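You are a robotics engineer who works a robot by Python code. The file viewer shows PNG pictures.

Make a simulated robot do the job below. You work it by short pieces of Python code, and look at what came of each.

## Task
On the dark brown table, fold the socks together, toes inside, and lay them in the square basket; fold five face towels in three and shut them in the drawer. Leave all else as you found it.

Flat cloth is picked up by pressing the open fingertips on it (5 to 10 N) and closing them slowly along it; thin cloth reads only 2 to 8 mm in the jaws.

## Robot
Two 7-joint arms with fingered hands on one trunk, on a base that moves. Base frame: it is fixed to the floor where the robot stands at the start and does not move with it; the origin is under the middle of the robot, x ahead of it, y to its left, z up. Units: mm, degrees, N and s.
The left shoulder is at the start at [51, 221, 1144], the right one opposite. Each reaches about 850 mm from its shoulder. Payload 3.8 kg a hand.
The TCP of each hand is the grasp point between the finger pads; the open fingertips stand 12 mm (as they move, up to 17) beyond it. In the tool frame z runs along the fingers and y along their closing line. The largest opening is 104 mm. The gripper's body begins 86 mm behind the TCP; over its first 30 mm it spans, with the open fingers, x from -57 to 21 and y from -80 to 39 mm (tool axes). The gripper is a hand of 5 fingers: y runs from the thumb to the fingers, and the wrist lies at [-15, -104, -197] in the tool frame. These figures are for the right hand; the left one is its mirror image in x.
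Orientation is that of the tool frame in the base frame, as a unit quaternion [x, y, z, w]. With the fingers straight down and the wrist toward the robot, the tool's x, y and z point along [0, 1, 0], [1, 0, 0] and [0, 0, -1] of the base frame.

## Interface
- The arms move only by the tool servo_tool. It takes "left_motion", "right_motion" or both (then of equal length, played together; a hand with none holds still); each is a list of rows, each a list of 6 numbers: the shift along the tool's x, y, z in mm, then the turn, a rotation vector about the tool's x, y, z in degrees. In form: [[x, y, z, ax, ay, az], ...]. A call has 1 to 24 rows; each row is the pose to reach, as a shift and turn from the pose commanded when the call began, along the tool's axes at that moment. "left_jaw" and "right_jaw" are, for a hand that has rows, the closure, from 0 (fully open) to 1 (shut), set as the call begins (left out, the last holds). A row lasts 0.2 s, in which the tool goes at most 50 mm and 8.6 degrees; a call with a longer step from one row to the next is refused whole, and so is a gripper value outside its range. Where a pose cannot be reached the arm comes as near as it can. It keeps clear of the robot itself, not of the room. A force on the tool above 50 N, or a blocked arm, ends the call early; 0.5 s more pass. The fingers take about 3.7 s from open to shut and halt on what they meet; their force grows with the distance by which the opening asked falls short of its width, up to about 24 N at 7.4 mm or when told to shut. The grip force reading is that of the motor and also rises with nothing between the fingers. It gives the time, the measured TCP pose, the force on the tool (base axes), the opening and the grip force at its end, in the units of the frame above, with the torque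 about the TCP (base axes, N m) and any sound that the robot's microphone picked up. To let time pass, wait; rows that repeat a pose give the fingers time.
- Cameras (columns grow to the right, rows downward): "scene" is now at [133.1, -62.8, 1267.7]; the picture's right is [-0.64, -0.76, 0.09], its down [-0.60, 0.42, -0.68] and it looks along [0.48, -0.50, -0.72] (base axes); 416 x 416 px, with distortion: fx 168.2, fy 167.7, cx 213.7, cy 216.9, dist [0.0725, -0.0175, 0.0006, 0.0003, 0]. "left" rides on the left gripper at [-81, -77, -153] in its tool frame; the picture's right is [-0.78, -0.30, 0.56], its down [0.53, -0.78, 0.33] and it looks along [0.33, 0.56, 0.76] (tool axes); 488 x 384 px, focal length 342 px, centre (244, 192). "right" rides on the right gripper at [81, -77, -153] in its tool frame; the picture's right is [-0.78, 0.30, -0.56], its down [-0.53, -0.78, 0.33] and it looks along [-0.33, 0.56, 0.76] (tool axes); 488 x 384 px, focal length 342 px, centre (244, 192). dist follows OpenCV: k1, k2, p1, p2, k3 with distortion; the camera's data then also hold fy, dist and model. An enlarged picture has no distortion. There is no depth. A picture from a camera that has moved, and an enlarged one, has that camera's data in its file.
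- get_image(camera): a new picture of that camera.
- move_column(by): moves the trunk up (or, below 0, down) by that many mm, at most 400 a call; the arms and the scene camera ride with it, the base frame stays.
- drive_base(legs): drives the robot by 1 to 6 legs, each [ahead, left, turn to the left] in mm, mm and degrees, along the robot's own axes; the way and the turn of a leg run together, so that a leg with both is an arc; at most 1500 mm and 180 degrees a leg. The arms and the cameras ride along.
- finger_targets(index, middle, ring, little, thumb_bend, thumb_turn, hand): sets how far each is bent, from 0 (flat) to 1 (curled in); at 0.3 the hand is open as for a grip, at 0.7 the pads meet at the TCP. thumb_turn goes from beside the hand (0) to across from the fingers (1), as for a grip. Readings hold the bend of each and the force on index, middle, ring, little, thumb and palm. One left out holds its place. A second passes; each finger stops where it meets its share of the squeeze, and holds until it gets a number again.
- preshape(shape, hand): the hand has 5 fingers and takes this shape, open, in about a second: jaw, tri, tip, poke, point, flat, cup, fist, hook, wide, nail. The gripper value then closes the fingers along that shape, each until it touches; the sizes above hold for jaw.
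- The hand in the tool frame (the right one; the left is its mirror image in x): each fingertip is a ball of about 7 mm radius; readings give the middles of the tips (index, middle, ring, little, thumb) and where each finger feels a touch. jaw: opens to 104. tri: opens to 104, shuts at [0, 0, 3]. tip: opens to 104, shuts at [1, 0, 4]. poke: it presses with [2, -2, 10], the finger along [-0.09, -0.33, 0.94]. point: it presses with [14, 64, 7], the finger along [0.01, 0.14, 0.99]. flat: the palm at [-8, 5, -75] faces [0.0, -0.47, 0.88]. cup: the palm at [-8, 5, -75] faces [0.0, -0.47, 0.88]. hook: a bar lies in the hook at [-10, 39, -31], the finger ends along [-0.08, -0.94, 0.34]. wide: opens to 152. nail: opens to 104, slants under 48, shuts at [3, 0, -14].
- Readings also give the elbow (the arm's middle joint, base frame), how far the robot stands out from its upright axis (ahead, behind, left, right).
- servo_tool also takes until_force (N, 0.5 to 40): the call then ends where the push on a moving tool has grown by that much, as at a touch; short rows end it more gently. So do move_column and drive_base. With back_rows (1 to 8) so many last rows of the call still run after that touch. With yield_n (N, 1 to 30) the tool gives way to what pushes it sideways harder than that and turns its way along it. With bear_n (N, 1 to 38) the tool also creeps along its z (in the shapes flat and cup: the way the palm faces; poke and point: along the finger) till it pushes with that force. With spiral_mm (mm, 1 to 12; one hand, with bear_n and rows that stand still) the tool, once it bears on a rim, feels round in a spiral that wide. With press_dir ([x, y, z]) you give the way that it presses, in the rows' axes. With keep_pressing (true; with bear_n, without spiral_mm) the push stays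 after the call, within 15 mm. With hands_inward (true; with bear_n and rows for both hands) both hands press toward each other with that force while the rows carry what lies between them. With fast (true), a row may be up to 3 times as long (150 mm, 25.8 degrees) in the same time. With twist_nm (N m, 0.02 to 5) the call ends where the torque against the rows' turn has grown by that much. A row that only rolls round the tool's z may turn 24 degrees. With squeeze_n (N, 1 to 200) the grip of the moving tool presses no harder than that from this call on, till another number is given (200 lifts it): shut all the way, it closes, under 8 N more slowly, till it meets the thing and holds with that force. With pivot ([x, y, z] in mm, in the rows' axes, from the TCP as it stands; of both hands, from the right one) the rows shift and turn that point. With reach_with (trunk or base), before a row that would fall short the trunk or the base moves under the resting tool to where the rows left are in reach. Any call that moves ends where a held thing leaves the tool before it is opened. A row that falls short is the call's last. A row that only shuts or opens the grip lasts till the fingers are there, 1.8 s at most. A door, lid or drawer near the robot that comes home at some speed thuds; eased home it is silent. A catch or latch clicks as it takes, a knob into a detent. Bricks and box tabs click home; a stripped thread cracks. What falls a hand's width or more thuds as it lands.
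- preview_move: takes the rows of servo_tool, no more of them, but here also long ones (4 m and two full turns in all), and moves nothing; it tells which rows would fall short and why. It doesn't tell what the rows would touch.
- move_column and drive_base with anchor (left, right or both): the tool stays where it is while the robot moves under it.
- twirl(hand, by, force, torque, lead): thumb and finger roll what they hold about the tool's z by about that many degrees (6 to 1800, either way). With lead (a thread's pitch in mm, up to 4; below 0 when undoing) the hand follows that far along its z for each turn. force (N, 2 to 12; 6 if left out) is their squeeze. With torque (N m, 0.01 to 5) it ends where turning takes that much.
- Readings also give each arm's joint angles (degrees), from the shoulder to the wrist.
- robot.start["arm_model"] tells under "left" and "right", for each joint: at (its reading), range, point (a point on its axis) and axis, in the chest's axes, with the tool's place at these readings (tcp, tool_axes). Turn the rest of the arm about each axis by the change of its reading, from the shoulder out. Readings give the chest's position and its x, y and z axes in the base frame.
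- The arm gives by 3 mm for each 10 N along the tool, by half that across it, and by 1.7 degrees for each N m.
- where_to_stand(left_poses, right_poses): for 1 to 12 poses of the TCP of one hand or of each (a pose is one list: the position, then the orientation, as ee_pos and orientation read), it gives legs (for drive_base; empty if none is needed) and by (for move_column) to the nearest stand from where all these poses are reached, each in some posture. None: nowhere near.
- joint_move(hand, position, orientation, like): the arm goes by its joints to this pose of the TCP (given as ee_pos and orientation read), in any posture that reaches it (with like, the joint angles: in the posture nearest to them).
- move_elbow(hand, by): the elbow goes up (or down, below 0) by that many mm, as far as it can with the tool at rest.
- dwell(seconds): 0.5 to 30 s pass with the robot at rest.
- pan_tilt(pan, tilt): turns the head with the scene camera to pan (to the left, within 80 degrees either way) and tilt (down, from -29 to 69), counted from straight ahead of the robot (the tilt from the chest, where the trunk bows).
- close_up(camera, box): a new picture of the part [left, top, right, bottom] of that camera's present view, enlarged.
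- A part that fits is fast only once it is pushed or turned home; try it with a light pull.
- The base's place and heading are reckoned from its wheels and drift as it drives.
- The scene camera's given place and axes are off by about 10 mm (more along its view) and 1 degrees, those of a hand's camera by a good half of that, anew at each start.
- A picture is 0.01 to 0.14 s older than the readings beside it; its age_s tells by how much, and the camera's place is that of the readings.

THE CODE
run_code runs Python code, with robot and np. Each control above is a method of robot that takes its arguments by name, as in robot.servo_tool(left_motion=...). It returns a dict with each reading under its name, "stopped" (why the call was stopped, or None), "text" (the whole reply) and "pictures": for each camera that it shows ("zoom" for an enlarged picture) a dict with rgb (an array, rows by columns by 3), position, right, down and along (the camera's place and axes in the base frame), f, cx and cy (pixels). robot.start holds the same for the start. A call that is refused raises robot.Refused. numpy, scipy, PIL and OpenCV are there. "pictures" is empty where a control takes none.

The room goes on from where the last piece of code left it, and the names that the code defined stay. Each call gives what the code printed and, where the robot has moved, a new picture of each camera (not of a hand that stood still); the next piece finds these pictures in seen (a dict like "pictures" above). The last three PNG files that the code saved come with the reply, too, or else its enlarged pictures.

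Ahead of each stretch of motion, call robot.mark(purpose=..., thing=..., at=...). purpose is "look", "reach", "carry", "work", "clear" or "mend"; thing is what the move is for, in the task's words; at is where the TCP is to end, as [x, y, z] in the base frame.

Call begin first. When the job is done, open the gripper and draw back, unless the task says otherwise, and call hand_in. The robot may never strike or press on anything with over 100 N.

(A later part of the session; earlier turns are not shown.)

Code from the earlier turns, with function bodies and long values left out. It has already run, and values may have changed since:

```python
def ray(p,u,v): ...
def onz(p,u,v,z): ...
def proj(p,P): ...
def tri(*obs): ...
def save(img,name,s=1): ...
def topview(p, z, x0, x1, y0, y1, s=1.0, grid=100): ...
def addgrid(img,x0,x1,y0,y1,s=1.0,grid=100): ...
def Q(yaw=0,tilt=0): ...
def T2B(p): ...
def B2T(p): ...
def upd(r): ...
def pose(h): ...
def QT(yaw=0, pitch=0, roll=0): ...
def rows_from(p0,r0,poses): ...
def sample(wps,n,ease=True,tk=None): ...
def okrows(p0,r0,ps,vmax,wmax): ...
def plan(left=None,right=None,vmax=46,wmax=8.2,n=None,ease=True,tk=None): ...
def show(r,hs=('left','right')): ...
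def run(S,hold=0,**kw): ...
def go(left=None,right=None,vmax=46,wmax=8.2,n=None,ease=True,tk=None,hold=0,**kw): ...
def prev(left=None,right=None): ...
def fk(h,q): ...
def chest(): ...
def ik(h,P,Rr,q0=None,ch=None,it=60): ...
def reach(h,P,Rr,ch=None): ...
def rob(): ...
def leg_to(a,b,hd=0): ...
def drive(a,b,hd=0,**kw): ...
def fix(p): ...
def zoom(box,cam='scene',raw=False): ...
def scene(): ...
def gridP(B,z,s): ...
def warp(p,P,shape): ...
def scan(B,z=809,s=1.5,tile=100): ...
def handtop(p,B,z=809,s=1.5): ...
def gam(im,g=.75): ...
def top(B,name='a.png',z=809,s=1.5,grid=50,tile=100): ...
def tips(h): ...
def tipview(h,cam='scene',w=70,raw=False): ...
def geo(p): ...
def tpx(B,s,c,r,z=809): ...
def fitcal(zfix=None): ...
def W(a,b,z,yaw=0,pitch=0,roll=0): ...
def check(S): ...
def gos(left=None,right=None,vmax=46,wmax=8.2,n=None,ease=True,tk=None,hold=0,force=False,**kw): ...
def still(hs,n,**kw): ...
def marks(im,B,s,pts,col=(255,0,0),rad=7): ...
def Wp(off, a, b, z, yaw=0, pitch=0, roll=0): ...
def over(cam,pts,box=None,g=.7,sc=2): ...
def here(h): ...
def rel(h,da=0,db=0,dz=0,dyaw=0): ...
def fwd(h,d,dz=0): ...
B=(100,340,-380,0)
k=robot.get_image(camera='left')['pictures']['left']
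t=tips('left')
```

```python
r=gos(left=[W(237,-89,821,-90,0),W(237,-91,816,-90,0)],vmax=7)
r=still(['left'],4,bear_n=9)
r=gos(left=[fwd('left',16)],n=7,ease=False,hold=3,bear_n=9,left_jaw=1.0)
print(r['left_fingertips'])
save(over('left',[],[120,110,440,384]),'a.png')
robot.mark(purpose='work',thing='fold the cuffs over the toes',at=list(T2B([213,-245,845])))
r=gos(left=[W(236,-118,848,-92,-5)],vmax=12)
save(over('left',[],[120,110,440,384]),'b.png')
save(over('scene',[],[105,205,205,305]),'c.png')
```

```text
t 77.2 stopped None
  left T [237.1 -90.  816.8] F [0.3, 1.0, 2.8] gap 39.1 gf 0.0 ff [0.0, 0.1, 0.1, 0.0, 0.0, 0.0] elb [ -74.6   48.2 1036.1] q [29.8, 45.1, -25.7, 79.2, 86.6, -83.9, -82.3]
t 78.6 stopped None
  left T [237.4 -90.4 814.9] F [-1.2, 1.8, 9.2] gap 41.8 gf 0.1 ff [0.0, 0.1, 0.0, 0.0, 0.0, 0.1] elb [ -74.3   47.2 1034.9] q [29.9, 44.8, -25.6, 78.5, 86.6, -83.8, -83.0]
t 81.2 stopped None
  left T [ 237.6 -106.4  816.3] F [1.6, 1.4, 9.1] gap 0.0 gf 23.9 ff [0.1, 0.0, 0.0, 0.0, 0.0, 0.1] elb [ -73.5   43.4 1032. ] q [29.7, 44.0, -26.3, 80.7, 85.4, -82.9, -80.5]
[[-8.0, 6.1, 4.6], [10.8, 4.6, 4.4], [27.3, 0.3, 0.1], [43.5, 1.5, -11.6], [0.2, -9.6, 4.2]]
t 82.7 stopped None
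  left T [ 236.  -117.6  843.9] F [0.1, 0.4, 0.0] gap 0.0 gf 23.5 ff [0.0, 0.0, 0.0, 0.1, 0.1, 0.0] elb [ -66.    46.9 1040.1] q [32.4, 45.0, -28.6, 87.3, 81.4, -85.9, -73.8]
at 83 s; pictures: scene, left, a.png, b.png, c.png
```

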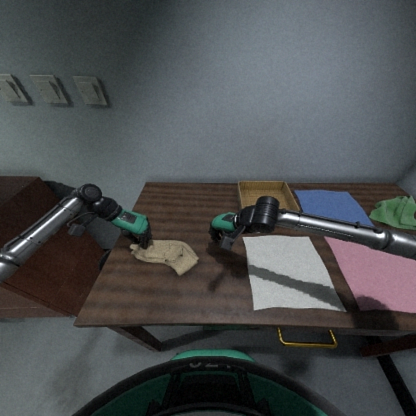

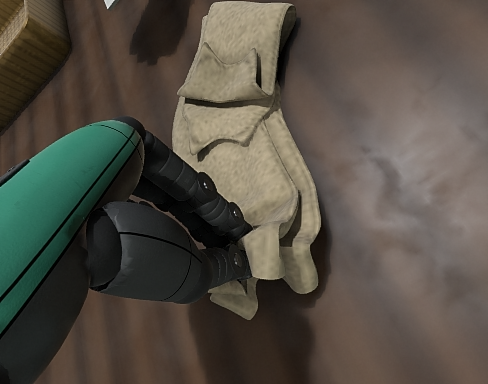

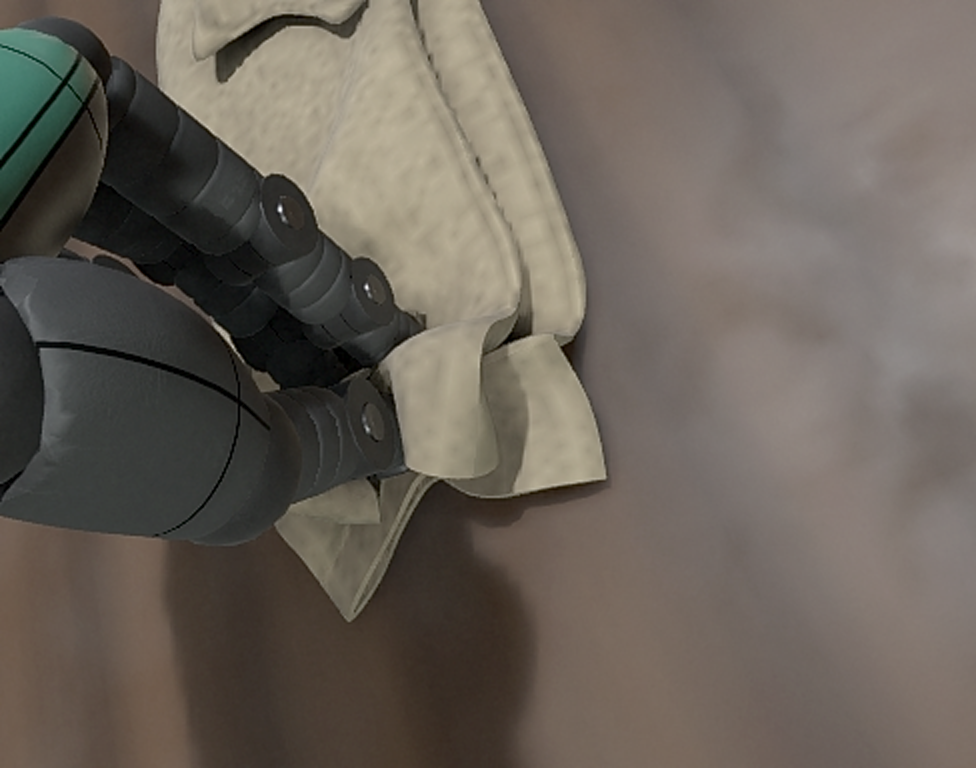

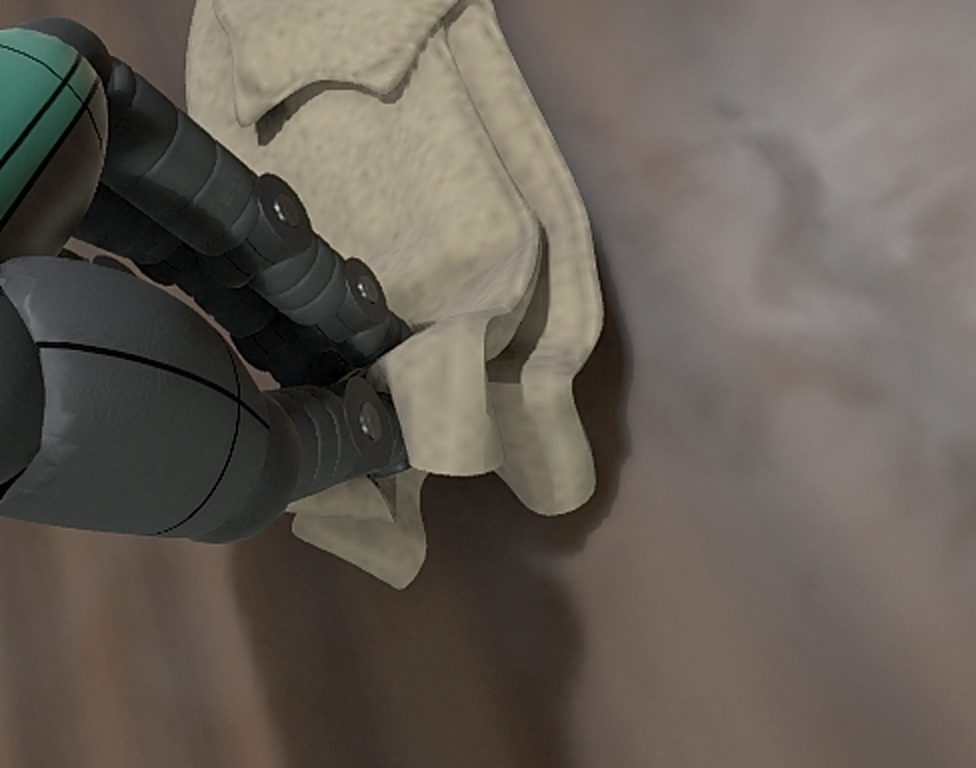

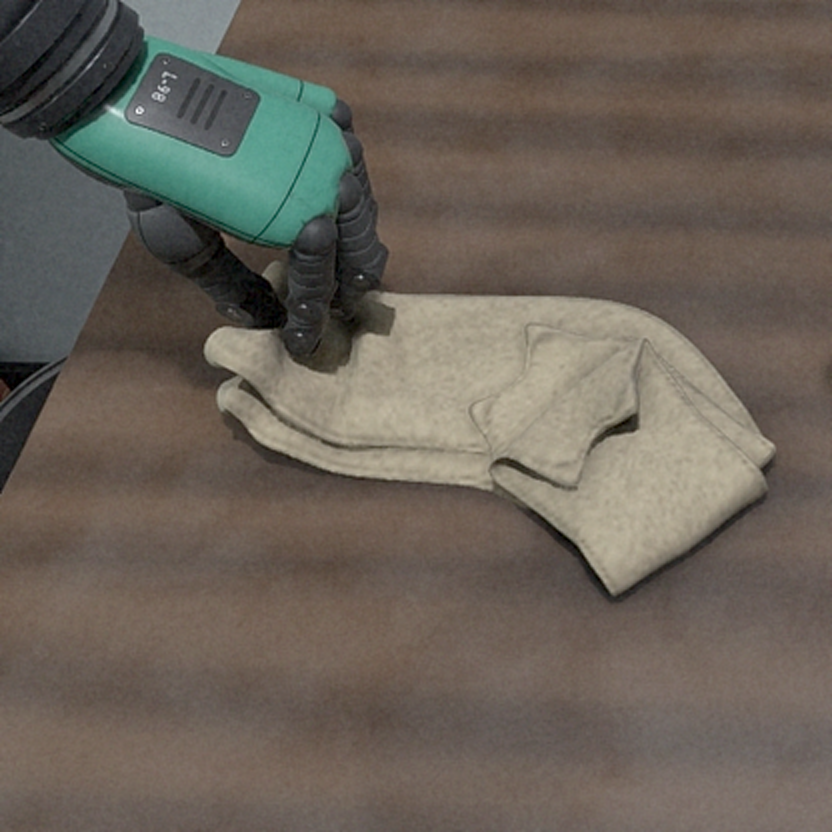

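```python
r=gos(left=[W(235,-142,876,-94,-12),W(230,-185,889,-98,-22),W(219,-230,874,-103,-33),W(212,-252,848,-106,-42)],vmax=22,wmax=4.5)
save(over('left',[],[120,110,440,384]),'b.png')
save(over('scene',[],[125,205,225,305]),'c.png')
save(over('right',[],[0,0,300,240]),'a.png')
```

```text
t 85.4 stopped None
  left T [ 211.5 -252.   848.2] F [0.3, 0.2, 0.4] gap 0.0 gf 24.1 ff [0.0, 0.1, 0.0, 0.0, 0.1, 0.0] elb [  11.4  -47.6 1033. ] q [48.8, 25.4, -60.0, 96.0, 46.8, -102.1, -50.3]
at 85 s; pictures: scene, left, b.png, c.png, a.png
```

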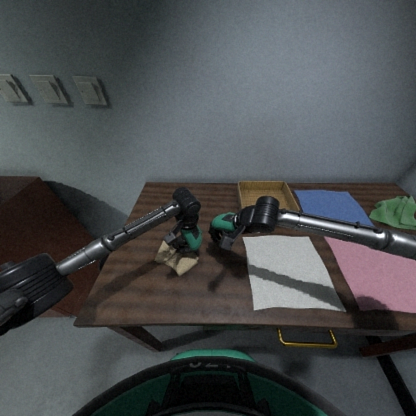

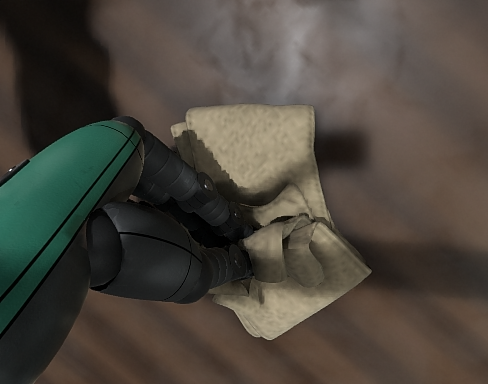

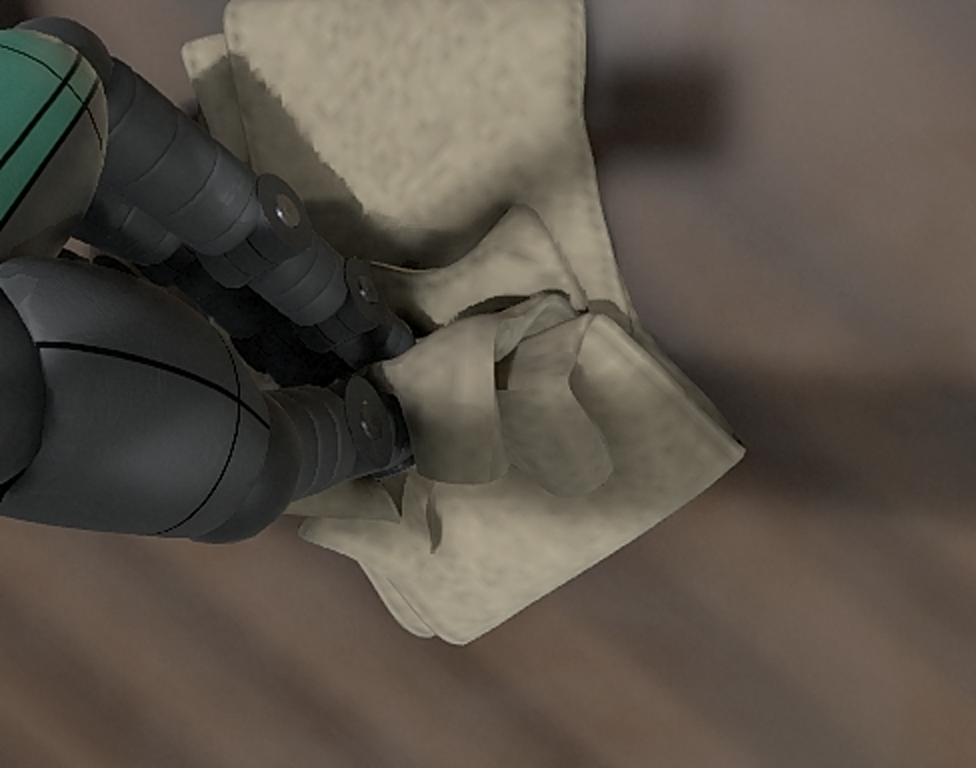

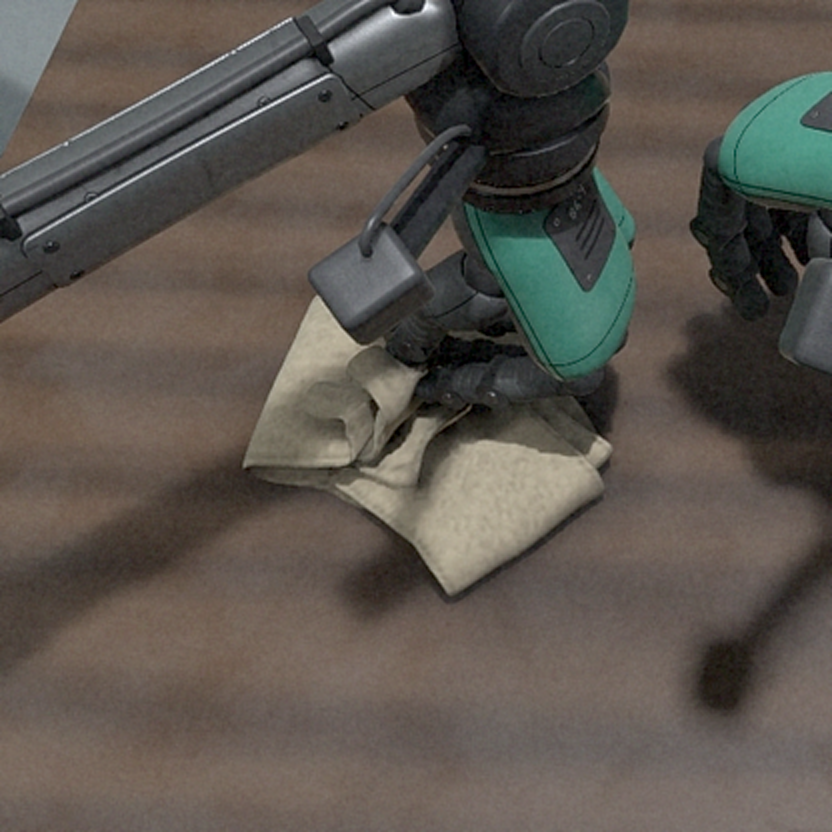

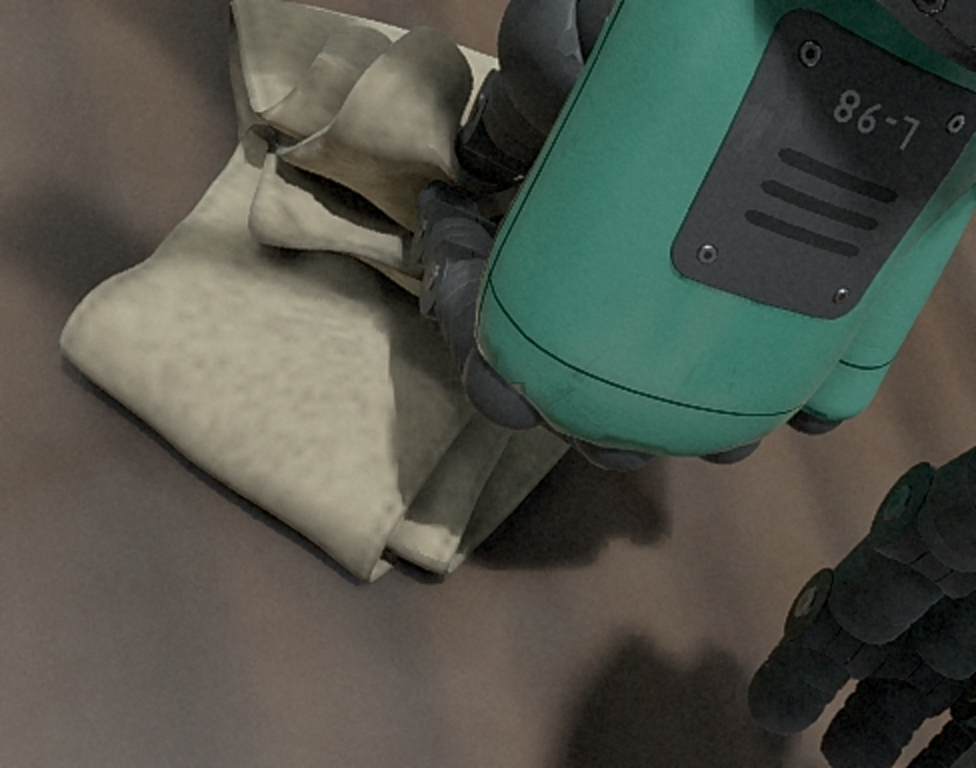

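```python
r=gos(left=[W(212,-252,843,-106,-16)],right=[W(205,-480,900,35,0)],vmax=25,wmax=5)
r=gos(left=[W(206,-273,840,-106,-13)],n=5,ease=False,left_jaw=.75)
save(over('left',[],[120,110,440,384]),'a.png')
save(over('scene',[],[125,205,225,305]),'b.png')
```

```text
t 87.3 stopped None
  left T [ 211.8 -252.1  843.1] F [0.4, 0.4, 0.4] gap 0.0 gf 24.0 ff [0.0, 0.0, 0.1, 0.0, 0.0, 0.0] elb [ -20.2  -12.1 1024. ] q [41.0, 32.2, -45.7, 95.5, 66.2, -90.8, -62.7]
  right T [ 205.1 -480.3  899.5] F [-0.3, 0.2, -0.1] gap 25.2 gf 0.1 ff [0.0, 0.0, 0.1, 0.0, 0.0, 0.0] elb [ -43.5 -831.3 1135.9] q [63.7, 60.3, -79.5, 124.1, 47.7, -53.3, 36.1]
t 89.0 stopped None
  left T [ 206.5 -273.9  840.6] F [0.2, 0.3, 0.4] gap 24.4 gf 0.1 ff [0.0, 0.0, 0.1, 0.0, 0.0, 0.0] elb [ -20.6  -20.5 1017.1] q [40.1, 30.4, -45.2, 94.8, 67.7, -89.3, -62.4]
at 89 s; pictures: scene, right, left, a.png, b.png
```

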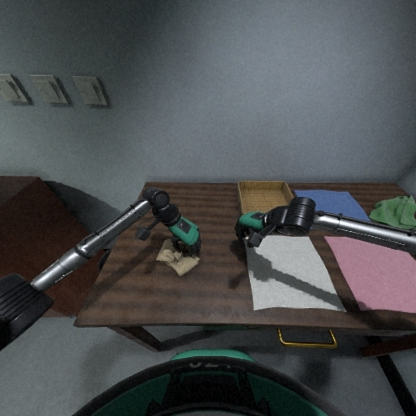

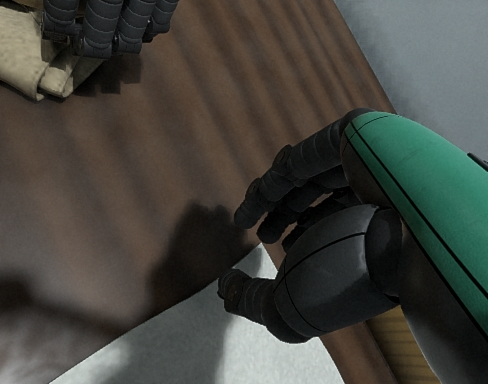

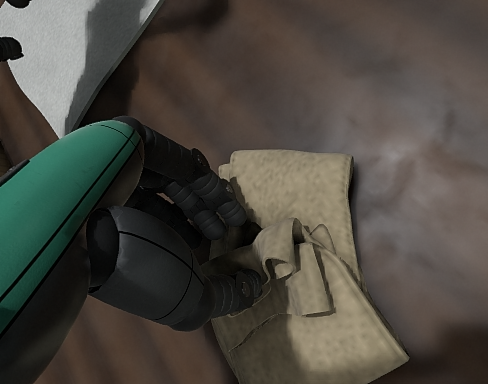

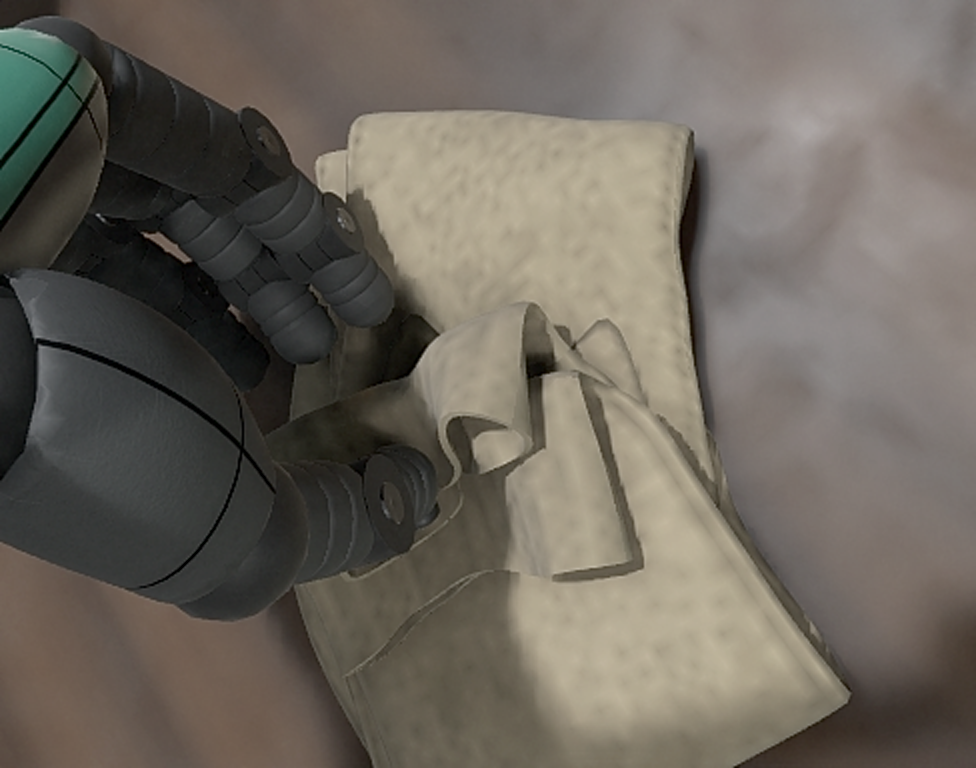

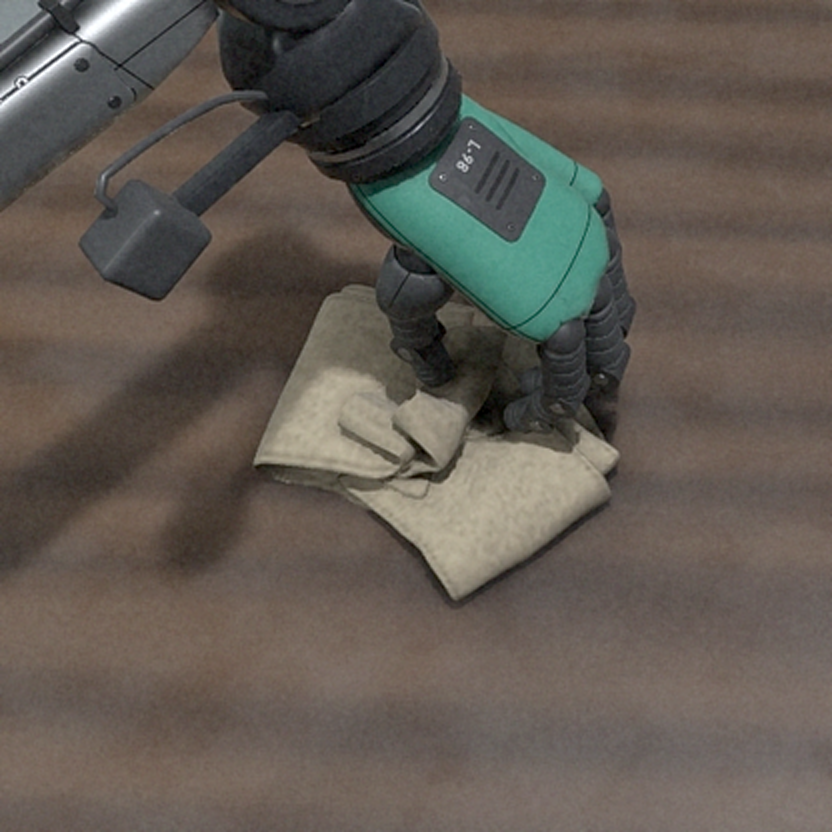

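```python
zl=zoom([120,110,440,384],'left');zs=zoom([125,205,225,305])
for nm,pa,pb in[('fold near corner',(850,695),(255,464)),('low hem near corner',(643,567),(340,425)),('up hem',(530,303),(440,470)),('toe tip',(603,320),(422,496)),('toe fold corner',(692,128),(455,600))]:
    X,e=tri((zl,pa[0]/2,pa[1]/2),(zs,pb[0]/2,pb[1]/2));print(nm,B2T(X),np.round(e,1))
B=(120,320,-350,-150)
k=robot.get_image(camera='left')['pictures']['left']
save(addgrid(gam(handtop(k,B,z=826,s=4)),*B,s=4,grid=20),'a.png')
im=top(B,'b.png',z=826,s=4,tile=70,grid=20)
```

```text
fold near corner [ 176.8 -187.6  839.4] [2.7 2.7]
low hem near corner [ 184.2 -220.7  854.2] [0.5 0.5]
up hem [ 167.9 -262.4  850. ] [1.8 1.8]
toe tip [ 163.1 -254.3  838.1] [1.6 1.6]
toe fold corner [ 127.1 -270.4  824.3] [1.9 1.9]
at 89 s; pictures: a.png, b.png
```

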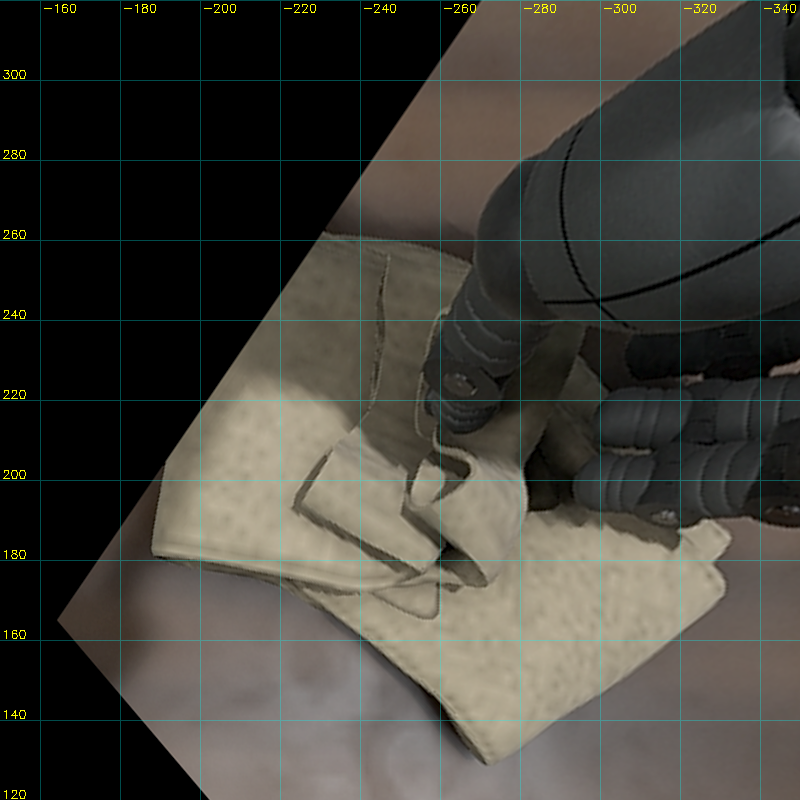

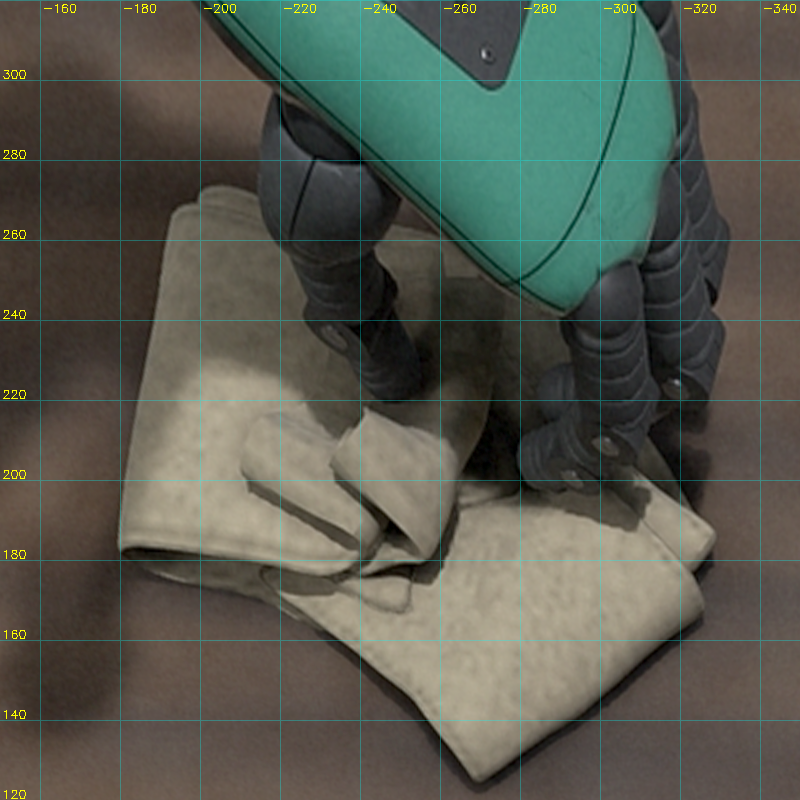

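```python
robot.mark(purpose='work',thing='smooth the cuffs over the toes',at=list(T2B([208,-257,830])))
r=gos(left=[W(207,-270,860,-106,-5),W(216,-232,864,-105,6),W(216,-227,842,-105,8)],vmax=18,wmax=5)
r=still(['left'],9,bear_n=3)
save(over('left',[],[120,110,440,384]),'a.png')
```

```text
t 90.7 stopped None
  left T [ 216.  -226.2  841.2] F [0.0, 0.2, 0.4] gap 24.4 gf 0.1 ff [0.0, 0.0, 0.0, 0.1, 0.0, 0.0] elb [ -46.8    3.9 1014.2] q [33.8, 34.9, -32.1, 84.9, 87.8, -88.3, -81.1]
t 93.0 stopped None
  left T [ 215.2 -227.   833.3] F [0.3, 0.1, 1.2] gap 24.4 gf 0.1 ff [0.0, 0.0, 0.0, 0.0, 0.0, 0.1] elb [ -47.9    2.5 1012. ] q [33.4, 34.6, -32.4, 84.2, 87.3, -87.6, -81.8]
at 93 s; pictures: scene, left, a.png
```

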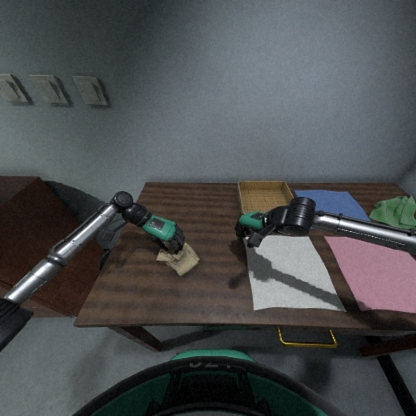

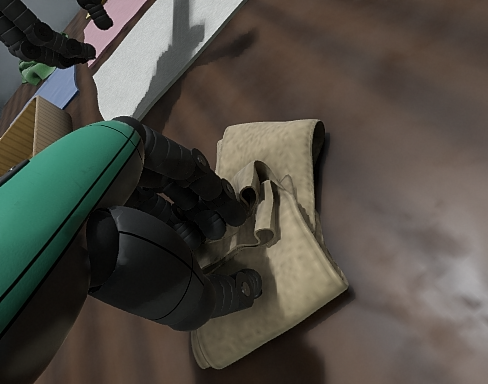

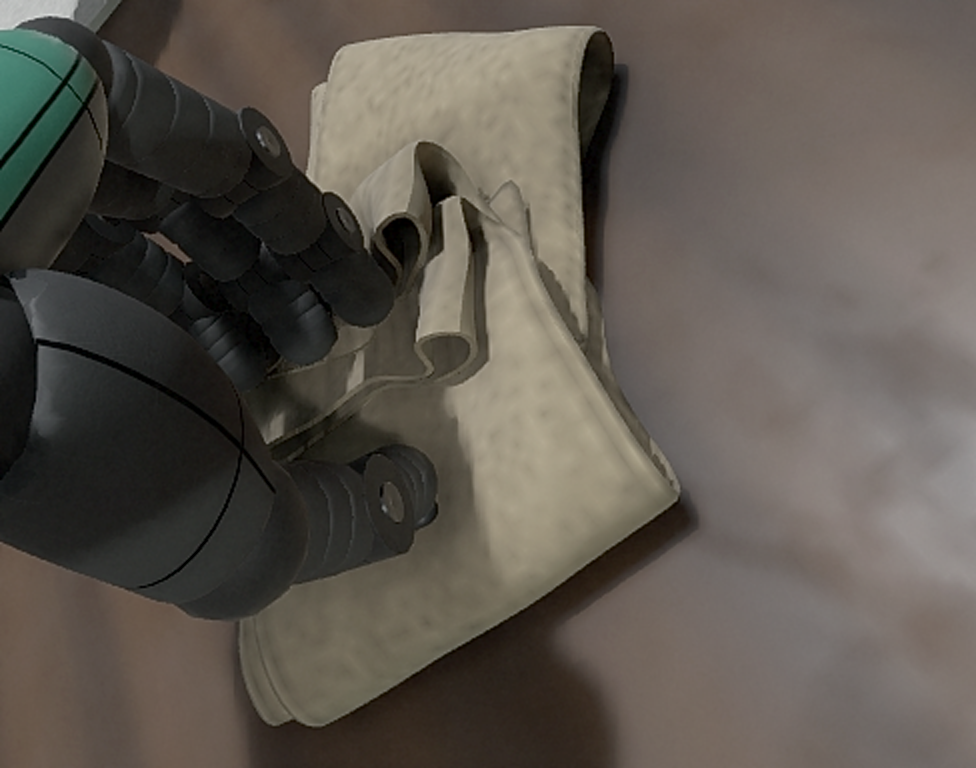

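```python
r=still(['left'],5,bear_n=4)
t,q=here('left')
r=gos(left=[W(t[0]-8,t[1]-29,t[2]-1,-105,3)],n=11,ease=False,bear_n=3.5,left_jaw=.2)
save(over('left',[],[120,60,440,384]),'a.png')
save(over('scene',[],[125,205,225,305]),'b.png')
```

```text
t 94.2 stopped None
  left T [ 215.8 -227.9  830.9] F [-0.1, 0.2, 2.0] gap 24.6 gf 0.0 ff [0.1, 0.1, 0.1, 0.0, 0.0, 0.1] elb [ -47.6    1.7 1011.9] q [33.4, 34.3, -32.6, 83.7, 87.2, -87.5, -82.1]
t 97.3 stopped None
  left T [ 206.9 -257.9  822.8] F [0.6, 0.6, 1.5] gap 83.8 gf 0.0 ff [0.0, 0.0, 0.0, 0.0, 0.0, 0.1] elb [ -44.5   -9.  1007. ] q [33.7, 32.3, -36.6, 87.9, 80.9, -85.3, -75.8]
at 98 s; pictures: scene, left, a.png, b.png
```

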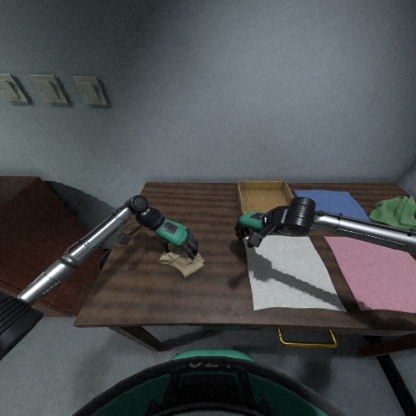

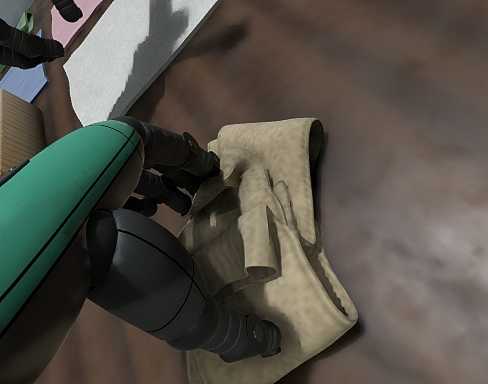

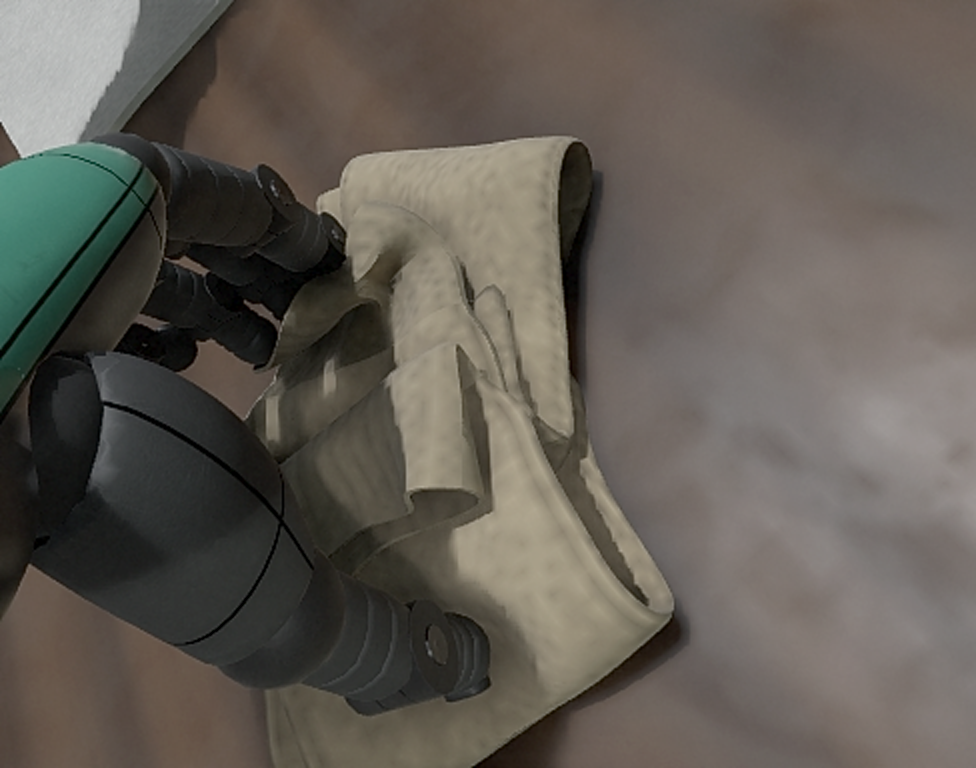

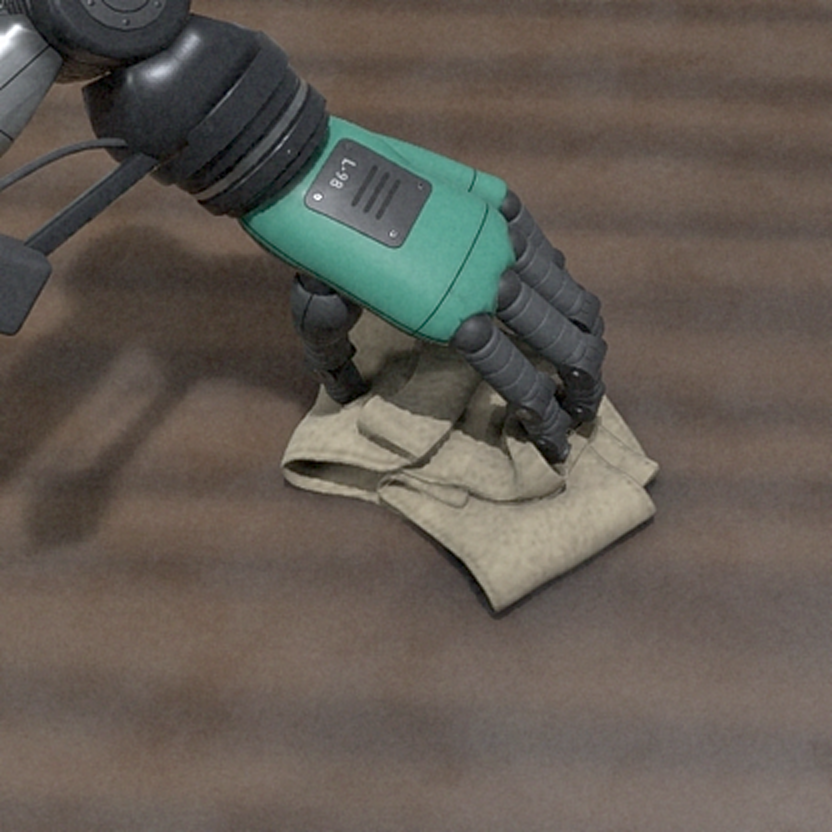

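```python
r=gos(left=[W(205,-262,850,-105,3),W(214,-240,866,-105,5)],vmax=14,n=5)
r=gos(left=[W(216,-234,866,-105,5)],n=10,left_jaw=.8)
save(over('left',[],[120,60,440,384]),'a.png')
B=(120,320,-360,-160)
k=robot.get_image(camera='left')['pictures']['left']
save(addgrid(gam(handtop(k,B,z=832,s=4)),*B,s=4,grid=20),'b.png')
save(over('scene',[],[135,210,225,300]),'c.png')
```

```text
t 100.5 stopped None
  left T [ 214.1 -239.   865.7] F [0.0, 0.1, 0.2] gap 84.1 gf 0.2 ff [0.0, 0.0, 0.0, 0.0, 0.1, 0.0] elb [ -42.1    4.9 1018.2] q [35.2, 34.9, -32.7, 90.3, 85.4, -89.1, -74.5]
t 103.9 stopped None
  left T [ 215.8 -234.4  866.1] F [0.2, 0.1, 0.2] gap 21.2 gf 0.1 ff [0.0, 0.0, 0.0, 0.0, 0.1, 0.0] elb [ -41.2    6.  1019.1] q [35.4, 35.2, -32.5, 89.7, 85.7, -89.5, -75.0]
at 104 s; pictures: scene, left, a.png, b.png, c.png
```

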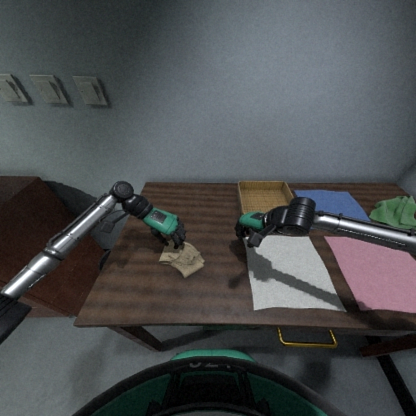

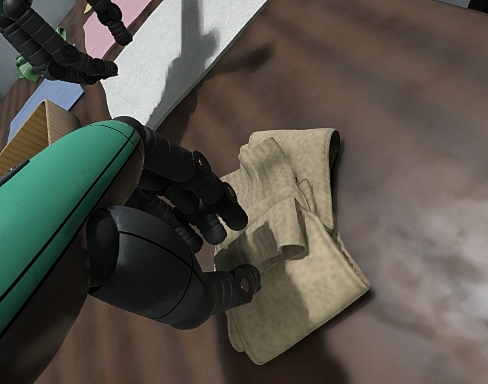

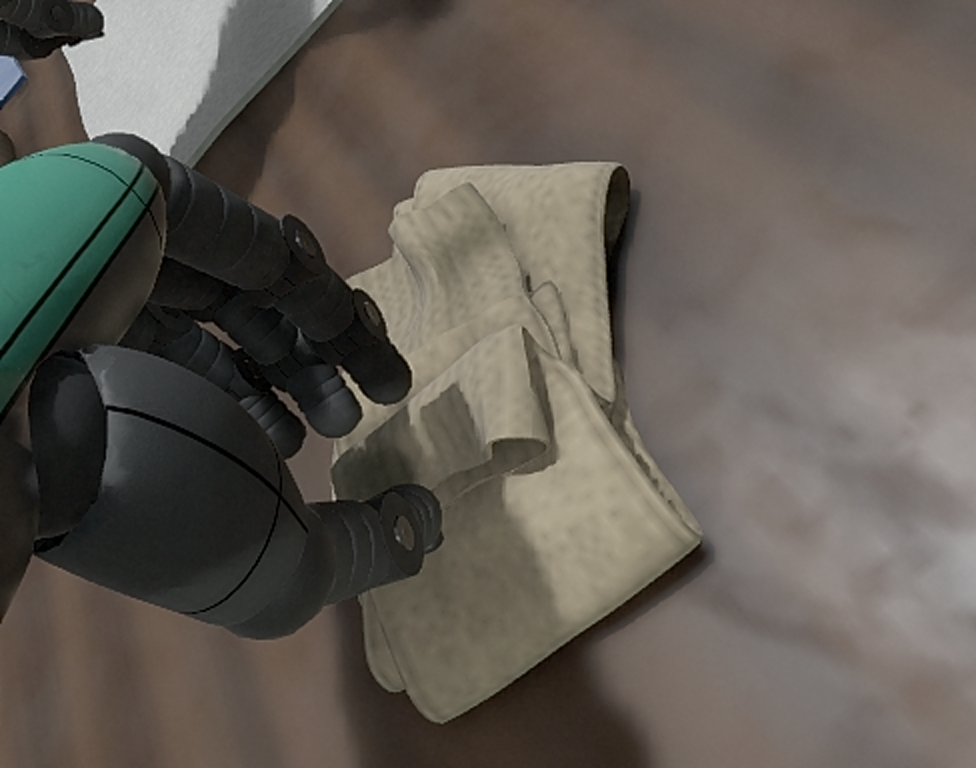

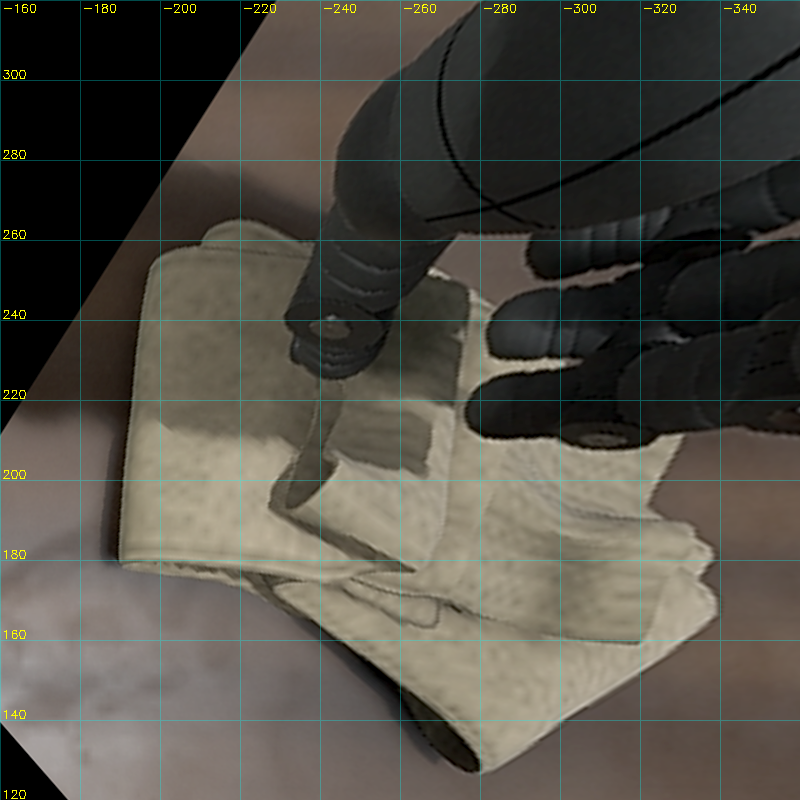

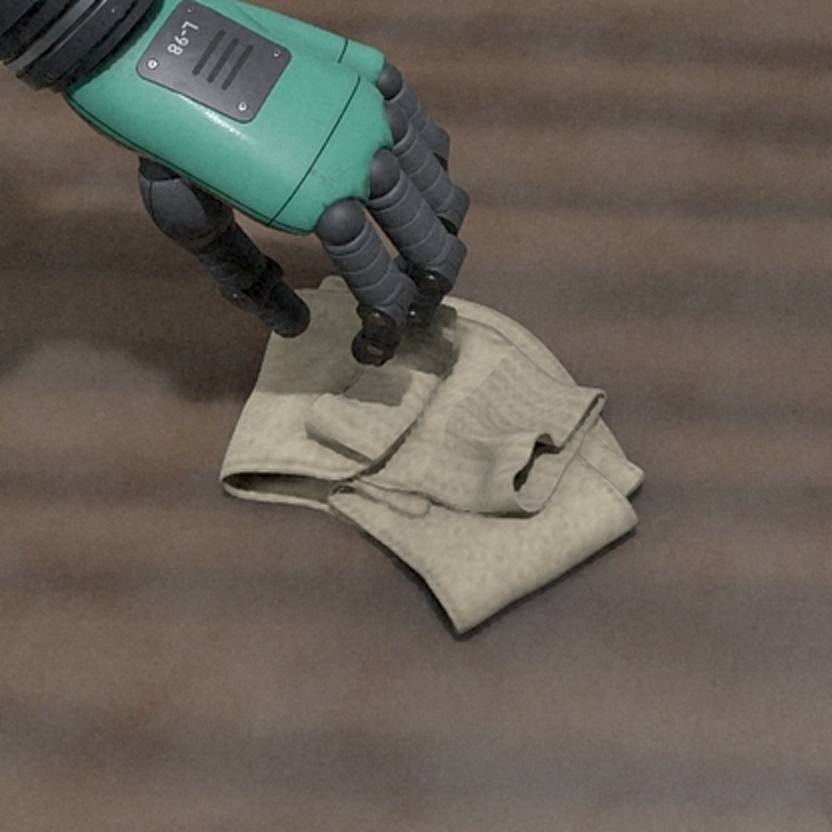

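```python
r=gos(left=[W(211,-231,850,-118,7),W(210,-231,830,-120,8)],vmax=12,wmax=5)
r=still(['left'],7,bear_n=4)
save(over('left',[],[120,110,440,384]),'c.png')
t,q=here('left')
r=gos(left=[W(t[0]-14,t[1]-25,t[2]-1,-120,4)],n=11,ease=False,bear_n=3.5,left_jaw=.25)
save(over('left',[],[120,60,440,384]),'a.png')
save(over('scene',[],[135,210,225,300]),'b.png')
```

```text
t 105.9 stopped None
  left T [ 209.9 -231.6  829.5] F [0.4, 0.0, 0.6] gap 21.2 gf 0.1 ff [0.0, 0.0, 0.0, 0.1, 0.0, 0.0] elb [ -21.2  -17.5 1018.9] q [39.5, 30.4, -37.0, 76.2, 87.8, -97.2, -93.7]
t 107.7 stopped None
  left T [ 209.8 -231.4  825.4] F [0.4, 0.2, 3.2] gap 19.7 gf 0.1 ff [0.1, 0.0, 0.0, 0.0, 0.1, 0.1] elb [ -21.9  -18.6 1018.1] q [39.3, 30.2, -37.1, 75.7, 87.6, -96.8, -94.2]
t 111.4 stopped None
  left T [ 195.3 -256.9  820.3] F [1.0, 1.3, 3.5] gap 78.6 gf 0.0 ff [0.1, 0.0, 0.1, 0.0, 0.0, 0.0] elb [ -30.   -20.2 1010. ] q [37.2, 29.9, -39.3, 82.9, 83.2, -93.6, -88.2]
at 113 s; pictures: scene, left, c.png, a.png, b.png
```

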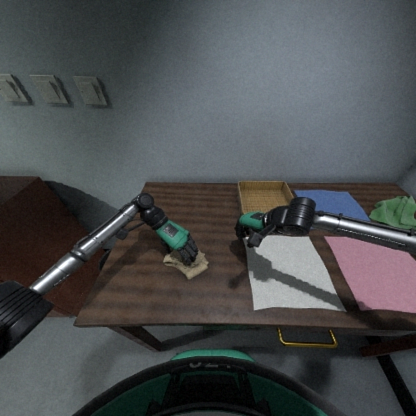

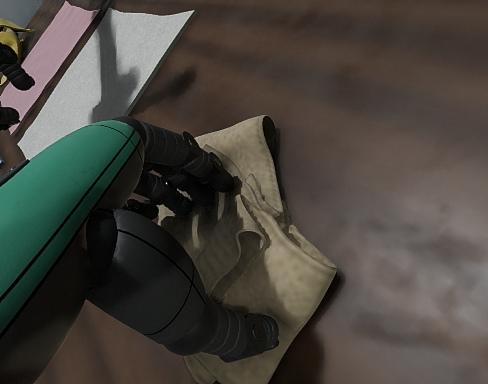

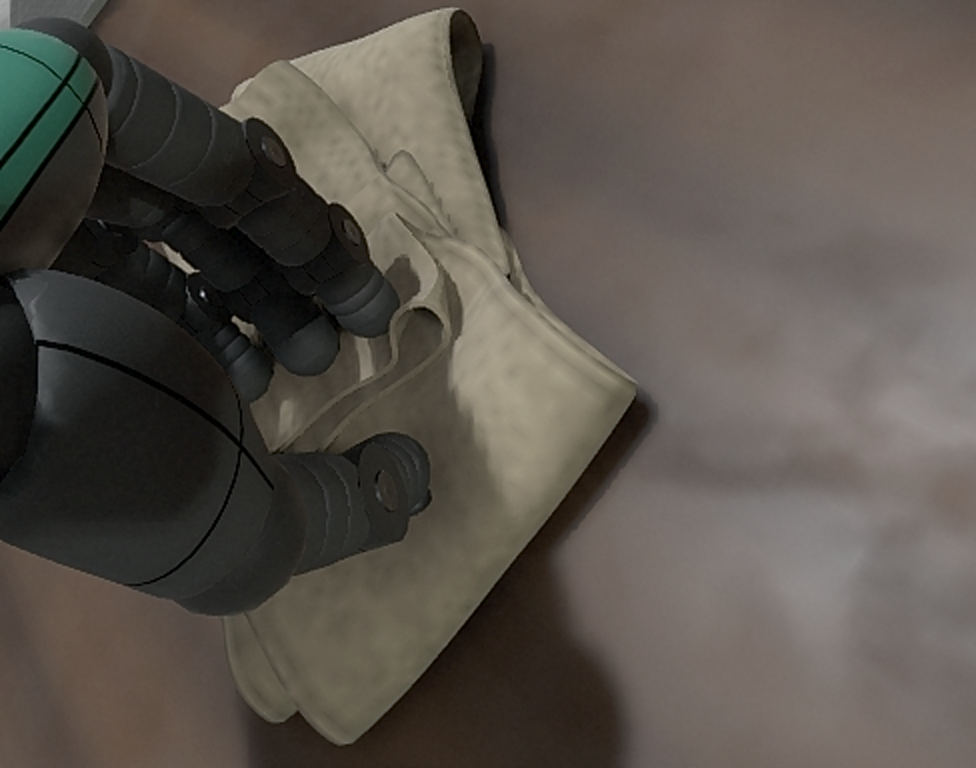

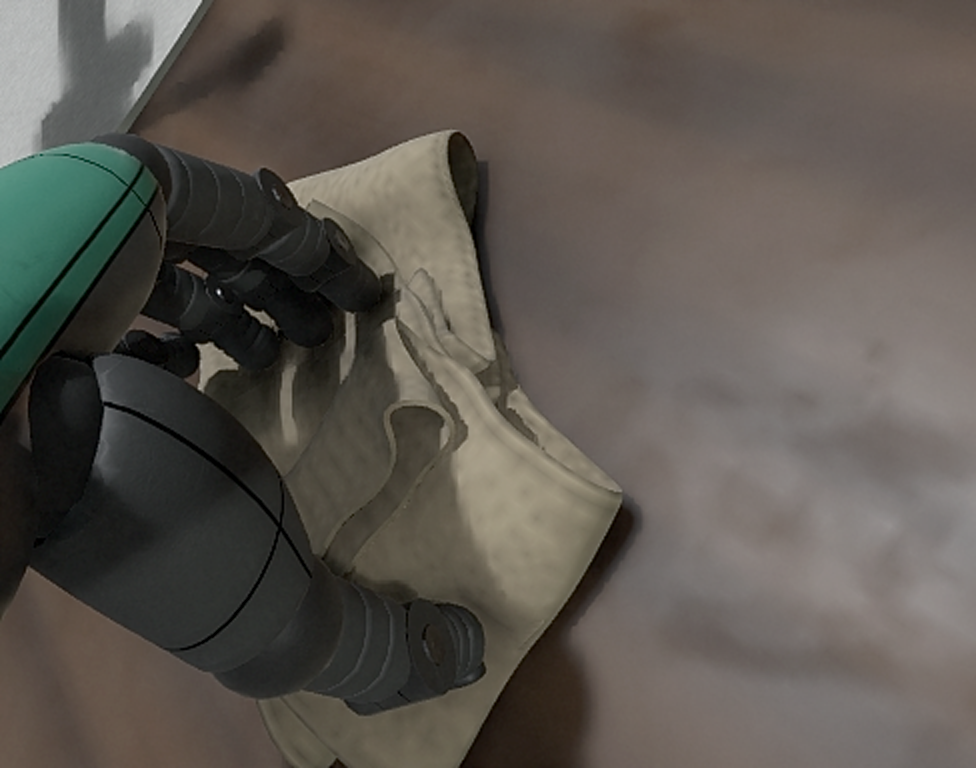

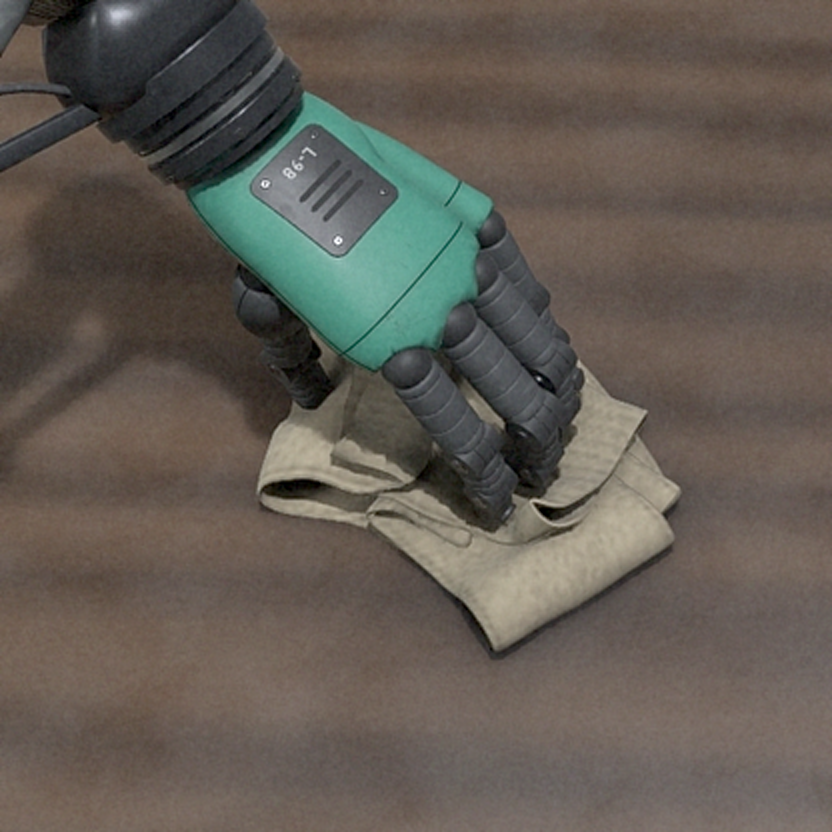

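```python
robot.mark(purpose='clear',thing='socks',at=list(T2B([230,-60,900])))
r=gos(left=[W(197,-255,860,-118,3),W(225,-150,900,-85,0),W(235,-60,900,-60,0)],vmax=36,wmax=8,left_jaw=.7)
B=(90,320,-380,-150)
im=top(B,'a.png',z=815,s=3.5,tile=70,grid=20)
save(over('scene',[],[140,215,230,305]),'b.png')
Bk=(330,660,-780,-450);im=top(Bk,'c.png',z=803,s=2.5,tile=90,grid=50)
```

```text
t 115.8 stopped None
  left T [235.  -60.1 899.3] F [0.3, 0.0, 0.3] gap 31.0 gf 0.0 ff [0.0, 0.0, 0.0, 0.1, 0.0, 0.0] elb [-126.7   88.6 1059.1] q [16.6, 55.5, -9.6, 99.1, 84.5, -74.3, -48.2]
at 116 s; pictures: scene, left, a.png, b.png, c.png
```

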